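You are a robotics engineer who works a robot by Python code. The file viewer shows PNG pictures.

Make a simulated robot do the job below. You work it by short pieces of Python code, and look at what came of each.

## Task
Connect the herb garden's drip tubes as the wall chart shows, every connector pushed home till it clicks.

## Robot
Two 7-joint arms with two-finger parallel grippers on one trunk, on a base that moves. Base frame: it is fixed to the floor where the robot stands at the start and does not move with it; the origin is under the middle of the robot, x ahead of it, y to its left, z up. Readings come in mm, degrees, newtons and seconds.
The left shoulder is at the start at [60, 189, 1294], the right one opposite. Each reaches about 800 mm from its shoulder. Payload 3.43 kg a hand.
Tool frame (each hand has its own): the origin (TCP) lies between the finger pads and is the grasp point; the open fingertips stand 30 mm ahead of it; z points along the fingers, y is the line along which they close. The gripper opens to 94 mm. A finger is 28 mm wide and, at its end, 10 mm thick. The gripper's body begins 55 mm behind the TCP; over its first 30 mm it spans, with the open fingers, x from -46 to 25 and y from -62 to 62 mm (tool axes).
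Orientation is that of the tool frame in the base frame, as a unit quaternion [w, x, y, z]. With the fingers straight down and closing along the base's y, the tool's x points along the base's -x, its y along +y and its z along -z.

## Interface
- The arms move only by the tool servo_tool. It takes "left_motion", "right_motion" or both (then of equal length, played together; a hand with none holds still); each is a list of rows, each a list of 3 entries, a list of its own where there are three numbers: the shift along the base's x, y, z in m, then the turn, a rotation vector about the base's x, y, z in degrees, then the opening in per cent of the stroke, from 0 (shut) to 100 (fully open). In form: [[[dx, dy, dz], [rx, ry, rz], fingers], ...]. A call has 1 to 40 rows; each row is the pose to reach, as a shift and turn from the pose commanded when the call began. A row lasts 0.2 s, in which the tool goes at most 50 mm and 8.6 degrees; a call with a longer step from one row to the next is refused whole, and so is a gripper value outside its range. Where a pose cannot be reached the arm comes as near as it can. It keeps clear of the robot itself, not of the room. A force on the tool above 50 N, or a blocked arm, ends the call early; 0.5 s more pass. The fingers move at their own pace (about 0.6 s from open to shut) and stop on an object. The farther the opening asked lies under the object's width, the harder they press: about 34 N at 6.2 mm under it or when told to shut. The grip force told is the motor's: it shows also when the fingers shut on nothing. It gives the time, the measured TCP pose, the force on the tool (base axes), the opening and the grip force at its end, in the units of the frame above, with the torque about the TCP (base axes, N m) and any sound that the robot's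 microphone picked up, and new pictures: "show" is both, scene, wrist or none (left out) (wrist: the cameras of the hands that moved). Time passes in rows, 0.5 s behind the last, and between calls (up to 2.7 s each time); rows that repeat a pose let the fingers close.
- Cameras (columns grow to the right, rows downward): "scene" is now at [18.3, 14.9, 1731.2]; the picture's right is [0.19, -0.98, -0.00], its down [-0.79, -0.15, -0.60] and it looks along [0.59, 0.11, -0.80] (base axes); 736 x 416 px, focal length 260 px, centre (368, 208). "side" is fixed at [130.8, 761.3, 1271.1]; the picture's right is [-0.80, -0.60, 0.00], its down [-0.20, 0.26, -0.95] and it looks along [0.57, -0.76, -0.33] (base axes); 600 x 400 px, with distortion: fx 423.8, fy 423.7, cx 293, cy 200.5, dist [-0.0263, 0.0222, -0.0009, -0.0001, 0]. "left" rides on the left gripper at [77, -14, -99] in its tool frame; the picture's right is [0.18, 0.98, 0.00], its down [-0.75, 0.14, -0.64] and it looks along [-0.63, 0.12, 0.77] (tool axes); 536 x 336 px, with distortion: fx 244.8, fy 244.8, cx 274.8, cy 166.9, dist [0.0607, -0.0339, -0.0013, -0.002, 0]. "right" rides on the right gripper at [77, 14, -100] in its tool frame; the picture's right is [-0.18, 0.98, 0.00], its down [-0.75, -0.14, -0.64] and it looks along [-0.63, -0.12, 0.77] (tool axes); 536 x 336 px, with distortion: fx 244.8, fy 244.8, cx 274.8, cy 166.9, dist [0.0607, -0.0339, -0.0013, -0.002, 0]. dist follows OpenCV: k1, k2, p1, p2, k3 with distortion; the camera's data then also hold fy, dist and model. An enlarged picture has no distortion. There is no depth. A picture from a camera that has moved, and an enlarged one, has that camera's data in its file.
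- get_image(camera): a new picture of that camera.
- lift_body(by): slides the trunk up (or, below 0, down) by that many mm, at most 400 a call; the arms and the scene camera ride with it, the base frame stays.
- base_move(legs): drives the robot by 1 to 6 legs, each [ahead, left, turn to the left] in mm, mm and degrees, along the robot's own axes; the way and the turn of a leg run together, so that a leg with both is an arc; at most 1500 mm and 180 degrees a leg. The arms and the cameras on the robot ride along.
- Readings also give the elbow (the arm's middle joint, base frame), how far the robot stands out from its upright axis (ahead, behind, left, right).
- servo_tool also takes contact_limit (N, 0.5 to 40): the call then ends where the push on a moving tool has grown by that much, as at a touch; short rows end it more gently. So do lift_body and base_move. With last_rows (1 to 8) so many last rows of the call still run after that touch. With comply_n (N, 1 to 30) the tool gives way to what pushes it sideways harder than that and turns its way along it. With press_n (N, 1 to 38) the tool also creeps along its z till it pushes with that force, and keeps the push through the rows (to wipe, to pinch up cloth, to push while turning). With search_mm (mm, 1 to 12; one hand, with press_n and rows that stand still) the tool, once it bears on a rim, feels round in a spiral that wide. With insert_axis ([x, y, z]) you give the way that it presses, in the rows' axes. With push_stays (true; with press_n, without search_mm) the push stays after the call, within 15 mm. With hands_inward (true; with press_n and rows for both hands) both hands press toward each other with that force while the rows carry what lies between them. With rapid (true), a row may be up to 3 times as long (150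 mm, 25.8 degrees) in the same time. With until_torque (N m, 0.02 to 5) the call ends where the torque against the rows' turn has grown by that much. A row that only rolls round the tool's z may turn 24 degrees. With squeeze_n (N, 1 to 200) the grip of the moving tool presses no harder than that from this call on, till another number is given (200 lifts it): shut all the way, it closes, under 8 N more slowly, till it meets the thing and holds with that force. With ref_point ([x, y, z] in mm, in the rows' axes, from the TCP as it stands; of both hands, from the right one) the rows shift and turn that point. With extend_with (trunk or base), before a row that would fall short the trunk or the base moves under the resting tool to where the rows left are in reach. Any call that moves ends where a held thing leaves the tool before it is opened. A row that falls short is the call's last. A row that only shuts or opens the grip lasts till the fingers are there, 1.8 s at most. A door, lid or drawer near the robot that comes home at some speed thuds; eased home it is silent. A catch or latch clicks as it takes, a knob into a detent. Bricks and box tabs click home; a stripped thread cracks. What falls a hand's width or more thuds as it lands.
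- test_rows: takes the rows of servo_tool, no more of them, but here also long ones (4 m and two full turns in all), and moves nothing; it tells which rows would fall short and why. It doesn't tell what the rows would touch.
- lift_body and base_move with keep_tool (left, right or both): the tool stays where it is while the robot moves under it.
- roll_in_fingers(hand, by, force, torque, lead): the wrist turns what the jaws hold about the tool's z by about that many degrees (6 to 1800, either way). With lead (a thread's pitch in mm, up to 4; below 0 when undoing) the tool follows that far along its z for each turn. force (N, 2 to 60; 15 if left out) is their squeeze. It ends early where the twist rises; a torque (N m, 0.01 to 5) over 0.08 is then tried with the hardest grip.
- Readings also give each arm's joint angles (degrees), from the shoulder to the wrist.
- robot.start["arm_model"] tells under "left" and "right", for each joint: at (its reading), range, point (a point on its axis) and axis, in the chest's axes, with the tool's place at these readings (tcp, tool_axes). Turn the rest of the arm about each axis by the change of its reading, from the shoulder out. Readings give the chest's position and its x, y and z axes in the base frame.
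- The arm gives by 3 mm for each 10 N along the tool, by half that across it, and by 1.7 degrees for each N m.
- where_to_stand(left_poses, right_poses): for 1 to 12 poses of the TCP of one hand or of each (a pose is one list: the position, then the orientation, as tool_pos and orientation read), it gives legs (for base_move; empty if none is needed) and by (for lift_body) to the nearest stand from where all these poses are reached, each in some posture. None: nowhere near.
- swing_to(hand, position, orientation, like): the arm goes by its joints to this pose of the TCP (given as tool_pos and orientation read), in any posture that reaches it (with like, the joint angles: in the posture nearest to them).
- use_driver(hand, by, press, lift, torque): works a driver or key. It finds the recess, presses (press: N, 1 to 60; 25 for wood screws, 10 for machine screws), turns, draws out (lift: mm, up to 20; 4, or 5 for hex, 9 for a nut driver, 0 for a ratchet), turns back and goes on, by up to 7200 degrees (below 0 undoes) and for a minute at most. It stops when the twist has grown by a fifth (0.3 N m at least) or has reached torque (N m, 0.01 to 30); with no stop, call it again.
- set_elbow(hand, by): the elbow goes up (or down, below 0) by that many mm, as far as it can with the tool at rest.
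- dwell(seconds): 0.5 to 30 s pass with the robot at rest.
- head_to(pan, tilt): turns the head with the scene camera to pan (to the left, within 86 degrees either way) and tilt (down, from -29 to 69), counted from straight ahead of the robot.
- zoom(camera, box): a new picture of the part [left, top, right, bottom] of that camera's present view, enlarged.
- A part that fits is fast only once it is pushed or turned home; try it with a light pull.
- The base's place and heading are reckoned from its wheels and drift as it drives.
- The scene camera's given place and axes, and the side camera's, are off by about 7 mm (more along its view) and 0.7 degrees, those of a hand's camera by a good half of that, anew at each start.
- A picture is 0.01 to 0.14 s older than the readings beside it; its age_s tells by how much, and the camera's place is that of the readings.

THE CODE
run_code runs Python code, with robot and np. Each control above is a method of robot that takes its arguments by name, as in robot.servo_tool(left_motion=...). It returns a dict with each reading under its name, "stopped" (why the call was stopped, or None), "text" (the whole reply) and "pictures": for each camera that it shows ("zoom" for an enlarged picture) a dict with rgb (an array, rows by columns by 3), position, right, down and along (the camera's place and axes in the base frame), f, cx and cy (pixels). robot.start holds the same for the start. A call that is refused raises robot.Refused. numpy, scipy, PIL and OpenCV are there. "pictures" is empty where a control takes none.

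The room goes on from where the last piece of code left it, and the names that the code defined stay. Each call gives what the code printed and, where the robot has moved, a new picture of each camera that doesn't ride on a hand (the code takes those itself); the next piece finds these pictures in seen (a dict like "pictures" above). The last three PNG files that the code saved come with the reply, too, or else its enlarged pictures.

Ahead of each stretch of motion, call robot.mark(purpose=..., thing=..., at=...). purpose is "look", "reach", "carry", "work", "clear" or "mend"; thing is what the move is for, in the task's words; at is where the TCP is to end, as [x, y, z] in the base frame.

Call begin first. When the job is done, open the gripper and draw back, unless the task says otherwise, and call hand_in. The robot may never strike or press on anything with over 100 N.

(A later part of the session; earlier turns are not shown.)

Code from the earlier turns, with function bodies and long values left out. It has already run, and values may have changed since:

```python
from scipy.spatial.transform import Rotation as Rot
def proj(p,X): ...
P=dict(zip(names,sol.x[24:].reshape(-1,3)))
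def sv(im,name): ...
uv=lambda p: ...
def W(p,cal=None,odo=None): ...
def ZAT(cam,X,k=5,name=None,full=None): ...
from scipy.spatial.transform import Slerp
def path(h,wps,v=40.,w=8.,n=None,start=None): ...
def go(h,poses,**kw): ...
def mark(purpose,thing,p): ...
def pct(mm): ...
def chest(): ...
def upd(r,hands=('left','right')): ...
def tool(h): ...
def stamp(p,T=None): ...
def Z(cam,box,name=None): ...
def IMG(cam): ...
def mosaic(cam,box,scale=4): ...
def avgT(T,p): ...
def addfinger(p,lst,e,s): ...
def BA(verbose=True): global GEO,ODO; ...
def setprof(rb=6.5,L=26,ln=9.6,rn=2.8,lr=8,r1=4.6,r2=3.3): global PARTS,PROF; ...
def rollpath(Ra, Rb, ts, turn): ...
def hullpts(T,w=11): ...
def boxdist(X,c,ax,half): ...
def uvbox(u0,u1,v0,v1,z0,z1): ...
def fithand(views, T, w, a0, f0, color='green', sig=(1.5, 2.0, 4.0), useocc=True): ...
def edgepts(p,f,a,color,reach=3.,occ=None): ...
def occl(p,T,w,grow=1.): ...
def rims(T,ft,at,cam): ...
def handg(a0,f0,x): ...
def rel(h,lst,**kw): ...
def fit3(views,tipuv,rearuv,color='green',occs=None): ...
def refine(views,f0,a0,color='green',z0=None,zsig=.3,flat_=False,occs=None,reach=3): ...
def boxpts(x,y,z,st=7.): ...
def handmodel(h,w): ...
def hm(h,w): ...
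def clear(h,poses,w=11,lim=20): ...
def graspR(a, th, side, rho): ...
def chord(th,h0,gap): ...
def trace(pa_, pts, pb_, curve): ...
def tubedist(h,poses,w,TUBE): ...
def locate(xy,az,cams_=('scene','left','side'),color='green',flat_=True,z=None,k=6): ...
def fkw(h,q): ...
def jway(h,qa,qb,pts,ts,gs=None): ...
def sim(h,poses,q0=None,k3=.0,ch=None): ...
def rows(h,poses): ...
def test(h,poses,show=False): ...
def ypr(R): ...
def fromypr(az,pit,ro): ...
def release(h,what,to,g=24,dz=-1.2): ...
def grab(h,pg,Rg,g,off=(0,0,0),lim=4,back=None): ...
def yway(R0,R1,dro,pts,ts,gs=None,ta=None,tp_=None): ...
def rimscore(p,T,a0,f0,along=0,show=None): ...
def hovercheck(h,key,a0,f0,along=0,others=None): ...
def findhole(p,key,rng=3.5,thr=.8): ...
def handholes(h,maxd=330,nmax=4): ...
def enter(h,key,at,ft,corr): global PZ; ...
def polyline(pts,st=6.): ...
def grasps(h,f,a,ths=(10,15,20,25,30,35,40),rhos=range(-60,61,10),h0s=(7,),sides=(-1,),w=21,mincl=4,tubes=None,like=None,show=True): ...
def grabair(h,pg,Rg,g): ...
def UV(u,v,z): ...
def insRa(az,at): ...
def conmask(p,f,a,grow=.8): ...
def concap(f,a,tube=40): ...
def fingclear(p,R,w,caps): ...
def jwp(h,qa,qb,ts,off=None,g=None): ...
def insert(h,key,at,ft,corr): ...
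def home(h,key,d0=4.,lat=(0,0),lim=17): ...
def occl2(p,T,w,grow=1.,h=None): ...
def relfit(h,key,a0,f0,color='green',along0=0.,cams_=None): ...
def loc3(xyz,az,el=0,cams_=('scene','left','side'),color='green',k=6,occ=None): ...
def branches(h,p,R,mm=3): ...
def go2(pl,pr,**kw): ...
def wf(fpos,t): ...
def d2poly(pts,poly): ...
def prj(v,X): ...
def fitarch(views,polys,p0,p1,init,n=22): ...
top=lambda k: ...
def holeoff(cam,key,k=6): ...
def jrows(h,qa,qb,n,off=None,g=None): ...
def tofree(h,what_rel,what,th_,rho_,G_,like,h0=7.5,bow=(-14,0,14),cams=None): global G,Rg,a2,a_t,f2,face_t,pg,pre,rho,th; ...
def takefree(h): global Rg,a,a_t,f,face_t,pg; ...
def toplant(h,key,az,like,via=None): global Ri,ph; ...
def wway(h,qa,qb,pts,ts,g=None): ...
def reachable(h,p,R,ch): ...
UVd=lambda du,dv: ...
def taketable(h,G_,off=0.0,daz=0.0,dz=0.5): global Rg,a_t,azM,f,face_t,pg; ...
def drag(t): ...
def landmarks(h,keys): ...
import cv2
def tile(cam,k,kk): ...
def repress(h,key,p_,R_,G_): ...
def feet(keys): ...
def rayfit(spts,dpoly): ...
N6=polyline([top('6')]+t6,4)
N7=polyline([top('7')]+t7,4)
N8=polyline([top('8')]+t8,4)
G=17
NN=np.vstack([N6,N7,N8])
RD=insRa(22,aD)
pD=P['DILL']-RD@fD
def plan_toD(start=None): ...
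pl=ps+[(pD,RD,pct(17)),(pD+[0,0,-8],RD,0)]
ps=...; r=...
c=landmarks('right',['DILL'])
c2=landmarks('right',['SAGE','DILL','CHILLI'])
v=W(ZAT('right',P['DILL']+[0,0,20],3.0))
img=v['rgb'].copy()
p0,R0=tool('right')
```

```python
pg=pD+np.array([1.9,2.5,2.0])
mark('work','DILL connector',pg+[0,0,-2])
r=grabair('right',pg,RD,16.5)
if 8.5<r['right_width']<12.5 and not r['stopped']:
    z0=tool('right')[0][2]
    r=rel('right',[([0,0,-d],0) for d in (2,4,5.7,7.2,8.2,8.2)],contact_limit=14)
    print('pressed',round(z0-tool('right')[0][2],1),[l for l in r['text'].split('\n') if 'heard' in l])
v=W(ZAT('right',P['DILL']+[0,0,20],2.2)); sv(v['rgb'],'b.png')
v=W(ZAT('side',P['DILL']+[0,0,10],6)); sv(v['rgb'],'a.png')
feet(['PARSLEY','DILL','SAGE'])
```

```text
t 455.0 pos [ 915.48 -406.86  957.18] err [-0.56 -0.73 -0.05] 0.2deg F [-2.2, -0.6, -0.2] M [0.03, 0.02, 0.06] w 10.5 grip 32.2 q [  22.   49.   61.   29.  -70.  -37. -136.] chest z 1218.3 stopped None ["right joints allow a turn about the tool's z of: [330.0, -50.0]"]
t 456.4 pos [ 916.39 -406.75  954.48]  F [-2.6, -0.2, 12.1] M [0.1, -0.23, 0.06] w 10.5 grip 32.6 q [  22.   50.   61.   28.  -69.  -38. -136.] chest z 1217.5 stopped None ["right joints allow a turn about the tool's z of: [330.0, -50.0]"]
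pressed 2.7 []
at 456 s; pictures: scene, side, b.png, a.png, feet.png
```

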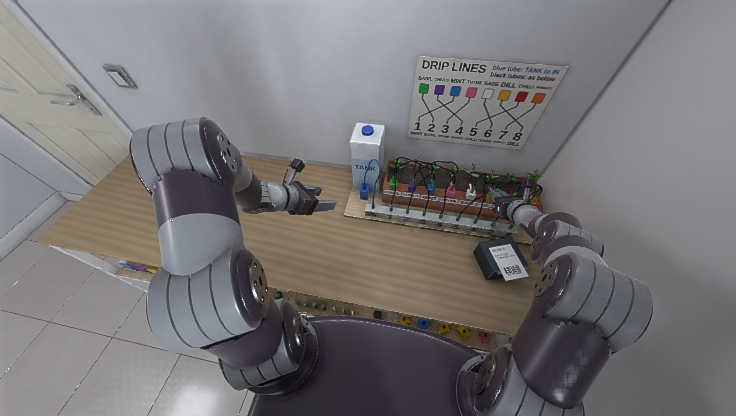

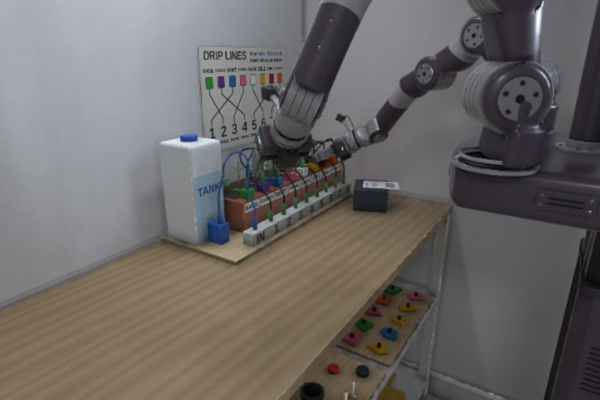

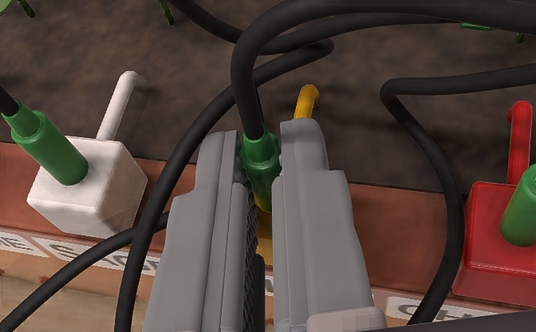

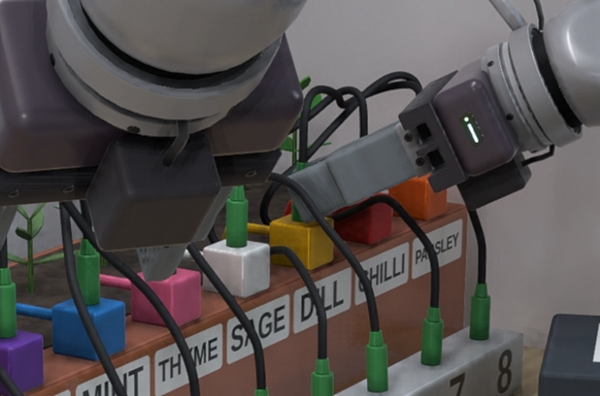

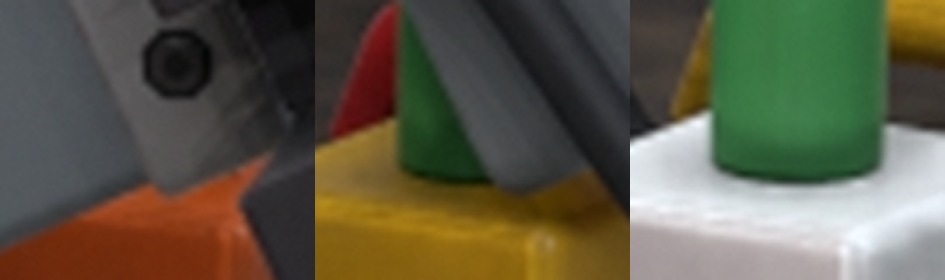

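```python
def plan_out(start=None):
    p0,R0=start or tool('right'); zD=R0[:,2]
    return path('right',[(p0-25*zD+[0,0,2],R0,pct(17),20),(p0-70*zD+[0,0,8],R0,pct(20),35),(np.array([745.,-420,1070]),R0,60.,42)],start=(p0,R0))
ps=plan_out()
for p_,R_,g_ in ps:
    print(uv(p_).round(0), round(g_), 'body',round(tubedist('right',[(p_,R_,g_)],17,NN),1), clear('right',[(p_,R_,g_)],17,25))
print(test('right',ps,True))
```

```text
[ 878. -476.  958.] 6 body 10.5 {'tip/blocks': 4.4, 'body/blocks': 22.8}
[ 864. -480.  967.] 17 body 21.6 {'tip/blocks': 14.7}
[ 842. -490.  982.] 20 body 41.0 {}
[ 815. -493. 1001.] 25 body 65.6 {}
[ 787. -490. 1020.] 35 body 95.5 {}
[ 757. -486. 1040.] 46 body 130.6 {}
[ 727. -479. 1060.] 55 body 166.1 {}
[ 711. -475. 1070.] 60 body 185.2 {}
8 rows; min margin 15 min |j6| 38 err 0.0 end [  35.    4.   65.   88.  -65.  -51. -157.]
[  23.   48.   60.   32.  -68.  -39. -139.]
[  26.   38.   62.   45.  -67.  -43. -144.]
[  30.   22.   66.   63.  -65.  -47. -151.]
[  34.    7.   66.   82.  -65.  -50. -155.]
every row is in reach
True
at 456 s; pictures: scene, side
```

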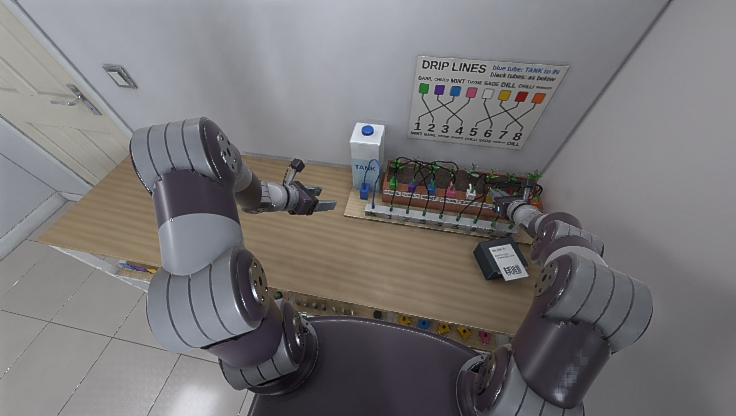

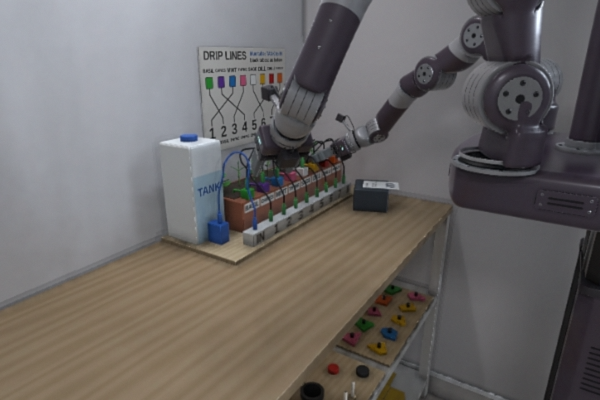

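```python
r=release('right','DILL connector',np.array([745.,-420,1070]),g=16.5,dz=5.0)
print(tool('right')[0], r['right_width'], r['right_ft_force'])
if r['right_width']>13.5 and not r['stopped']:
    r=go('right',plan_out())
    print([l for l in r['text'].split('\n') if 'heard' in l])
    print(list(P.keys()))
    im=IMG('right'); sv(cv2.resize(im['rgb'],None,fx=2,fy=2,interpolation=cv2.INTER_CUBIC),'b.png')
    v=W(ZAT('side',P['DILL']+[-30,0,-10],5)); sv(v['rgb'],'a.png')
    feet(['PARSLEY','CHILLI','DILL','SAGE'])
```

```text
t 457.1 pos [ 915.29 -407.37  954.51]  F [-1.0, -1.4, 2.4] M [-0.04, -0.06, -0.02] w 16.3 grip 0.8 q [  22.   50.   61.   29.  -70.  -37. -136.] chest z 1217.7 stopped None ["right joints allow a turn about the tool's z of: [330.0, -50.0]"]
[ 915.29 -407.37  954.51] 16.3 [-1.0, -1.4, 2.4]
t 459.2 pos [ 744.93 -417.36 1069.04] err [-0.07  2.64 -0.96] 0.5deg F [-0.2, -0.5, 0.3] M [0.04, 0.03, 0.01] w 56.4 grip 0.0 q [  34.  -12.   90.   69.  -73.  -46. -144.] chest z 1217.8 stopped None ["right joints allow a turn about the tool's z of: [340.0, -30.0]"]
[]
['A1', 'A2', 'B1', 'B2', 'C1', 'C2', 'M1', 'M2', 'E1', 'E2', 'F1', 'F2', 'G1', 'G2', 'TANK', 'IN', '1', '2', '3', '4', '5', '6', '7', 'BASIL', 'CHIVES', 'MINT', 'THYME', 'SAGE', 'DILL', 'CHILLI', 'PARSLEY', '8']
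at 459 s; pictures: scene, side, b.png, a.png, feet.png
```

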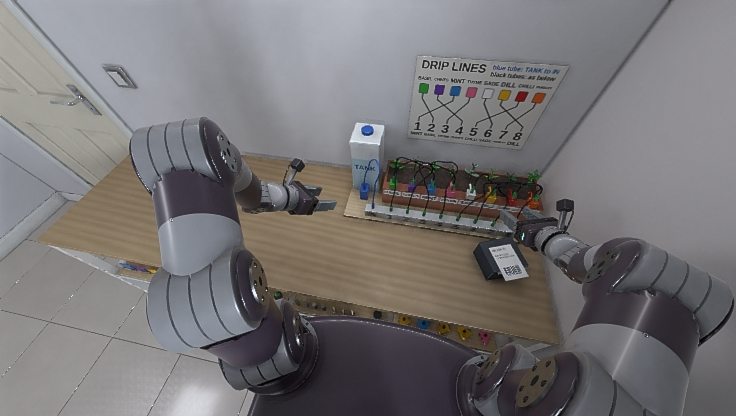

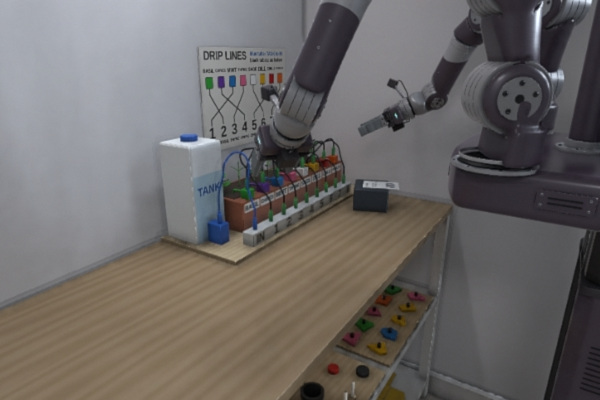

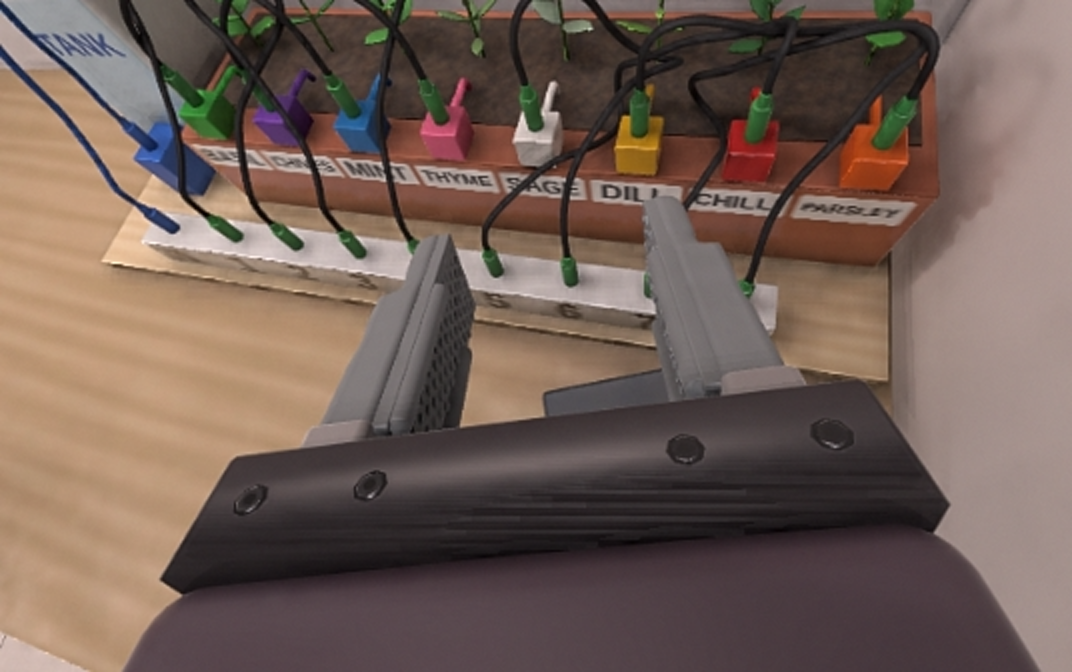

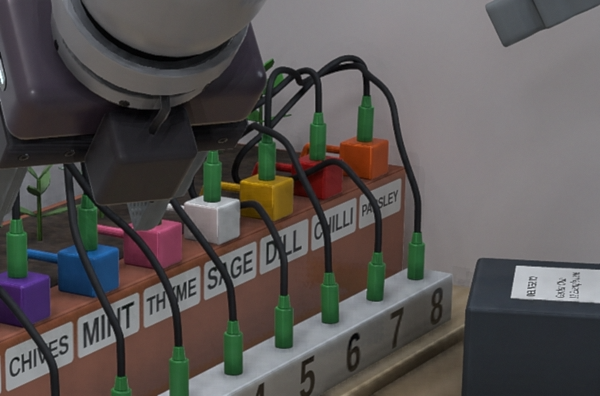

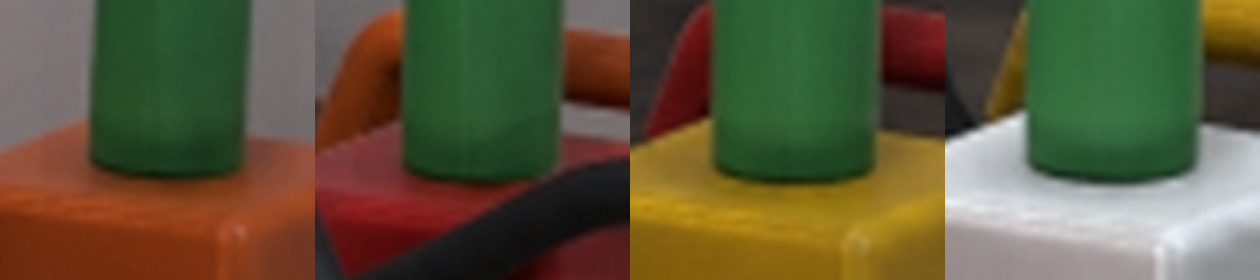

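```python
keys=['TANK','IN','1','2','3','4','5','6','7','8','BASIL','CHIVES','MINT','THYME','SAGE','DILL','CHILLI','PARSLEY']
full=IMG('side'); ims=[]
for k in keys:
    v=W(ZAT('side',P[k]+[0,0,10],12,full=full)); x,y=np.array(proj(v,P[k])[:2]).round().astype(int)
    a=v['rgb'][max(y-70,0):y+40,max(x-50,0):x+50]
    a=cv2.resize(a,(200,220),interpolation=cv2.INTER_CUBIC).copy(); cv2.putText(a,k,(4,18),cv2.FONT_HERSHEY_SIMPLEX,0.6,(255,255,0),2); ims.append(a)
sv(np.vstack([np.hstack(ims[i:i+6]) for i in (0,6,12)]),'feet.png')
v=robot.zoom(camera='scene',box=[340,125,560,249])['pictures']['zoom']; sv(cv2.resize(v['rgb'],None,fx=1.7,fy=1.7,interpolation=cv2.INTER_CUBIC),'a.png')
v=robot.zoom(camera='scene',box=[395,50,585,157])['pictures']['zoom']; sv(v['rgb'],'b.png')
```

```text
at 459 s; pictures: feet.png, a.png, b.png
```

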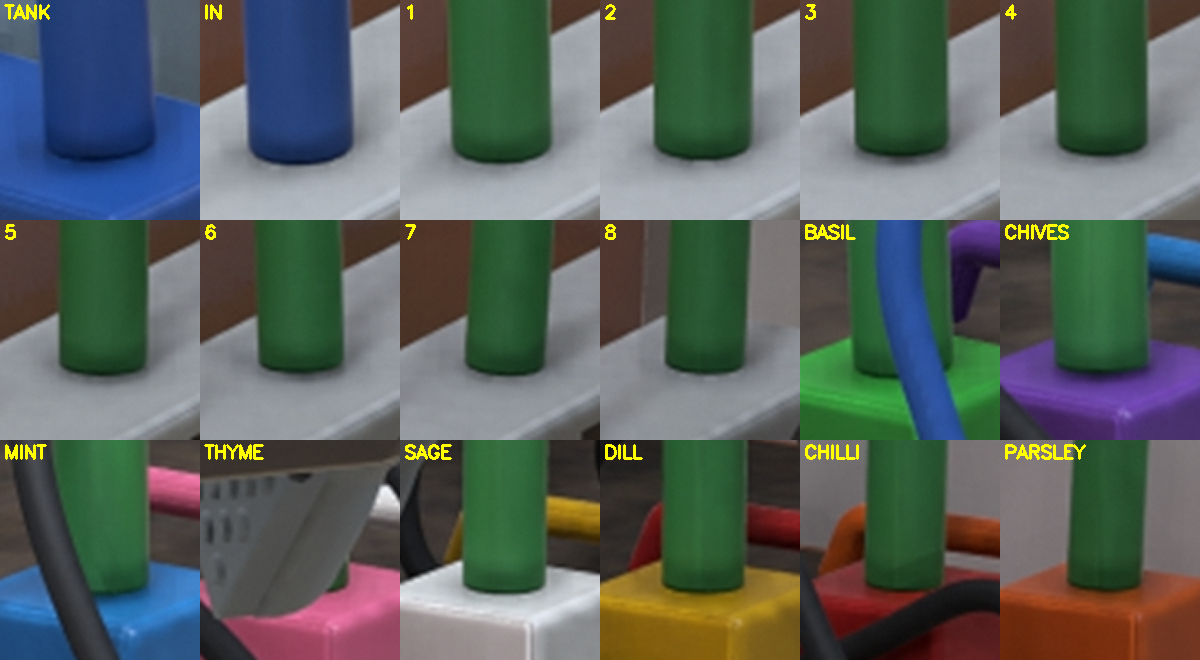

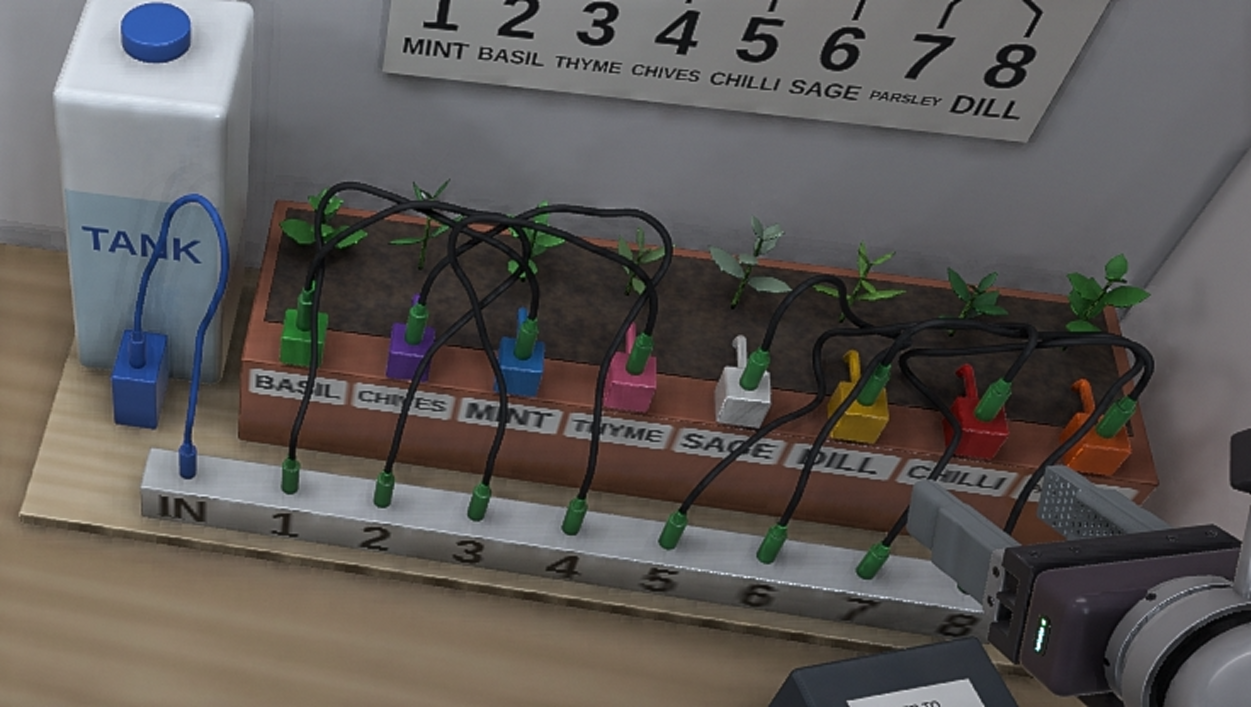

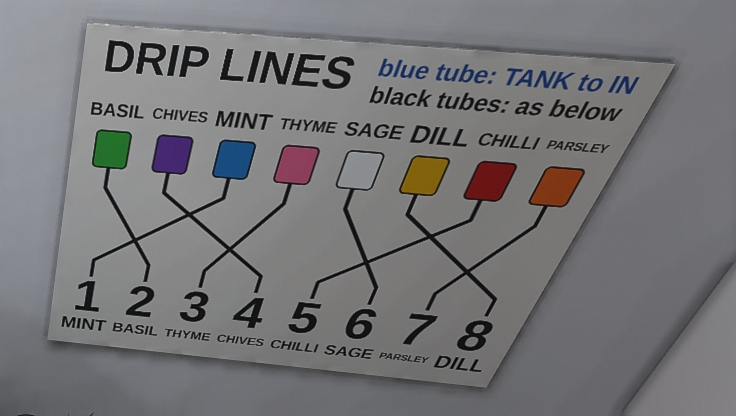

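```python
ims=[]
for cam in ('right','left'):
    try:
        v=W(ZAT(cam,P['THYME']+[0,0,10],6)); ims.append(v['rgb'])
    except Exception as e: print(cam,e)
sv(np.hstack(ims),'a.png')
```

```text
at 459 s; pictures: a.png
```

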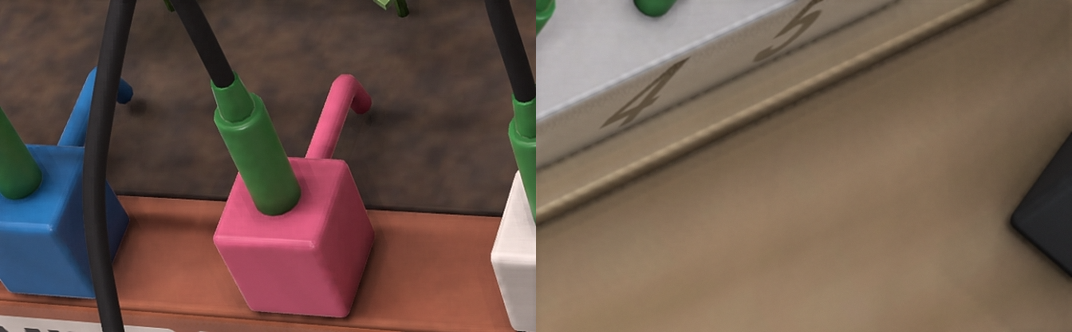

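Request:
hand_in()

```text
Handed in.
```

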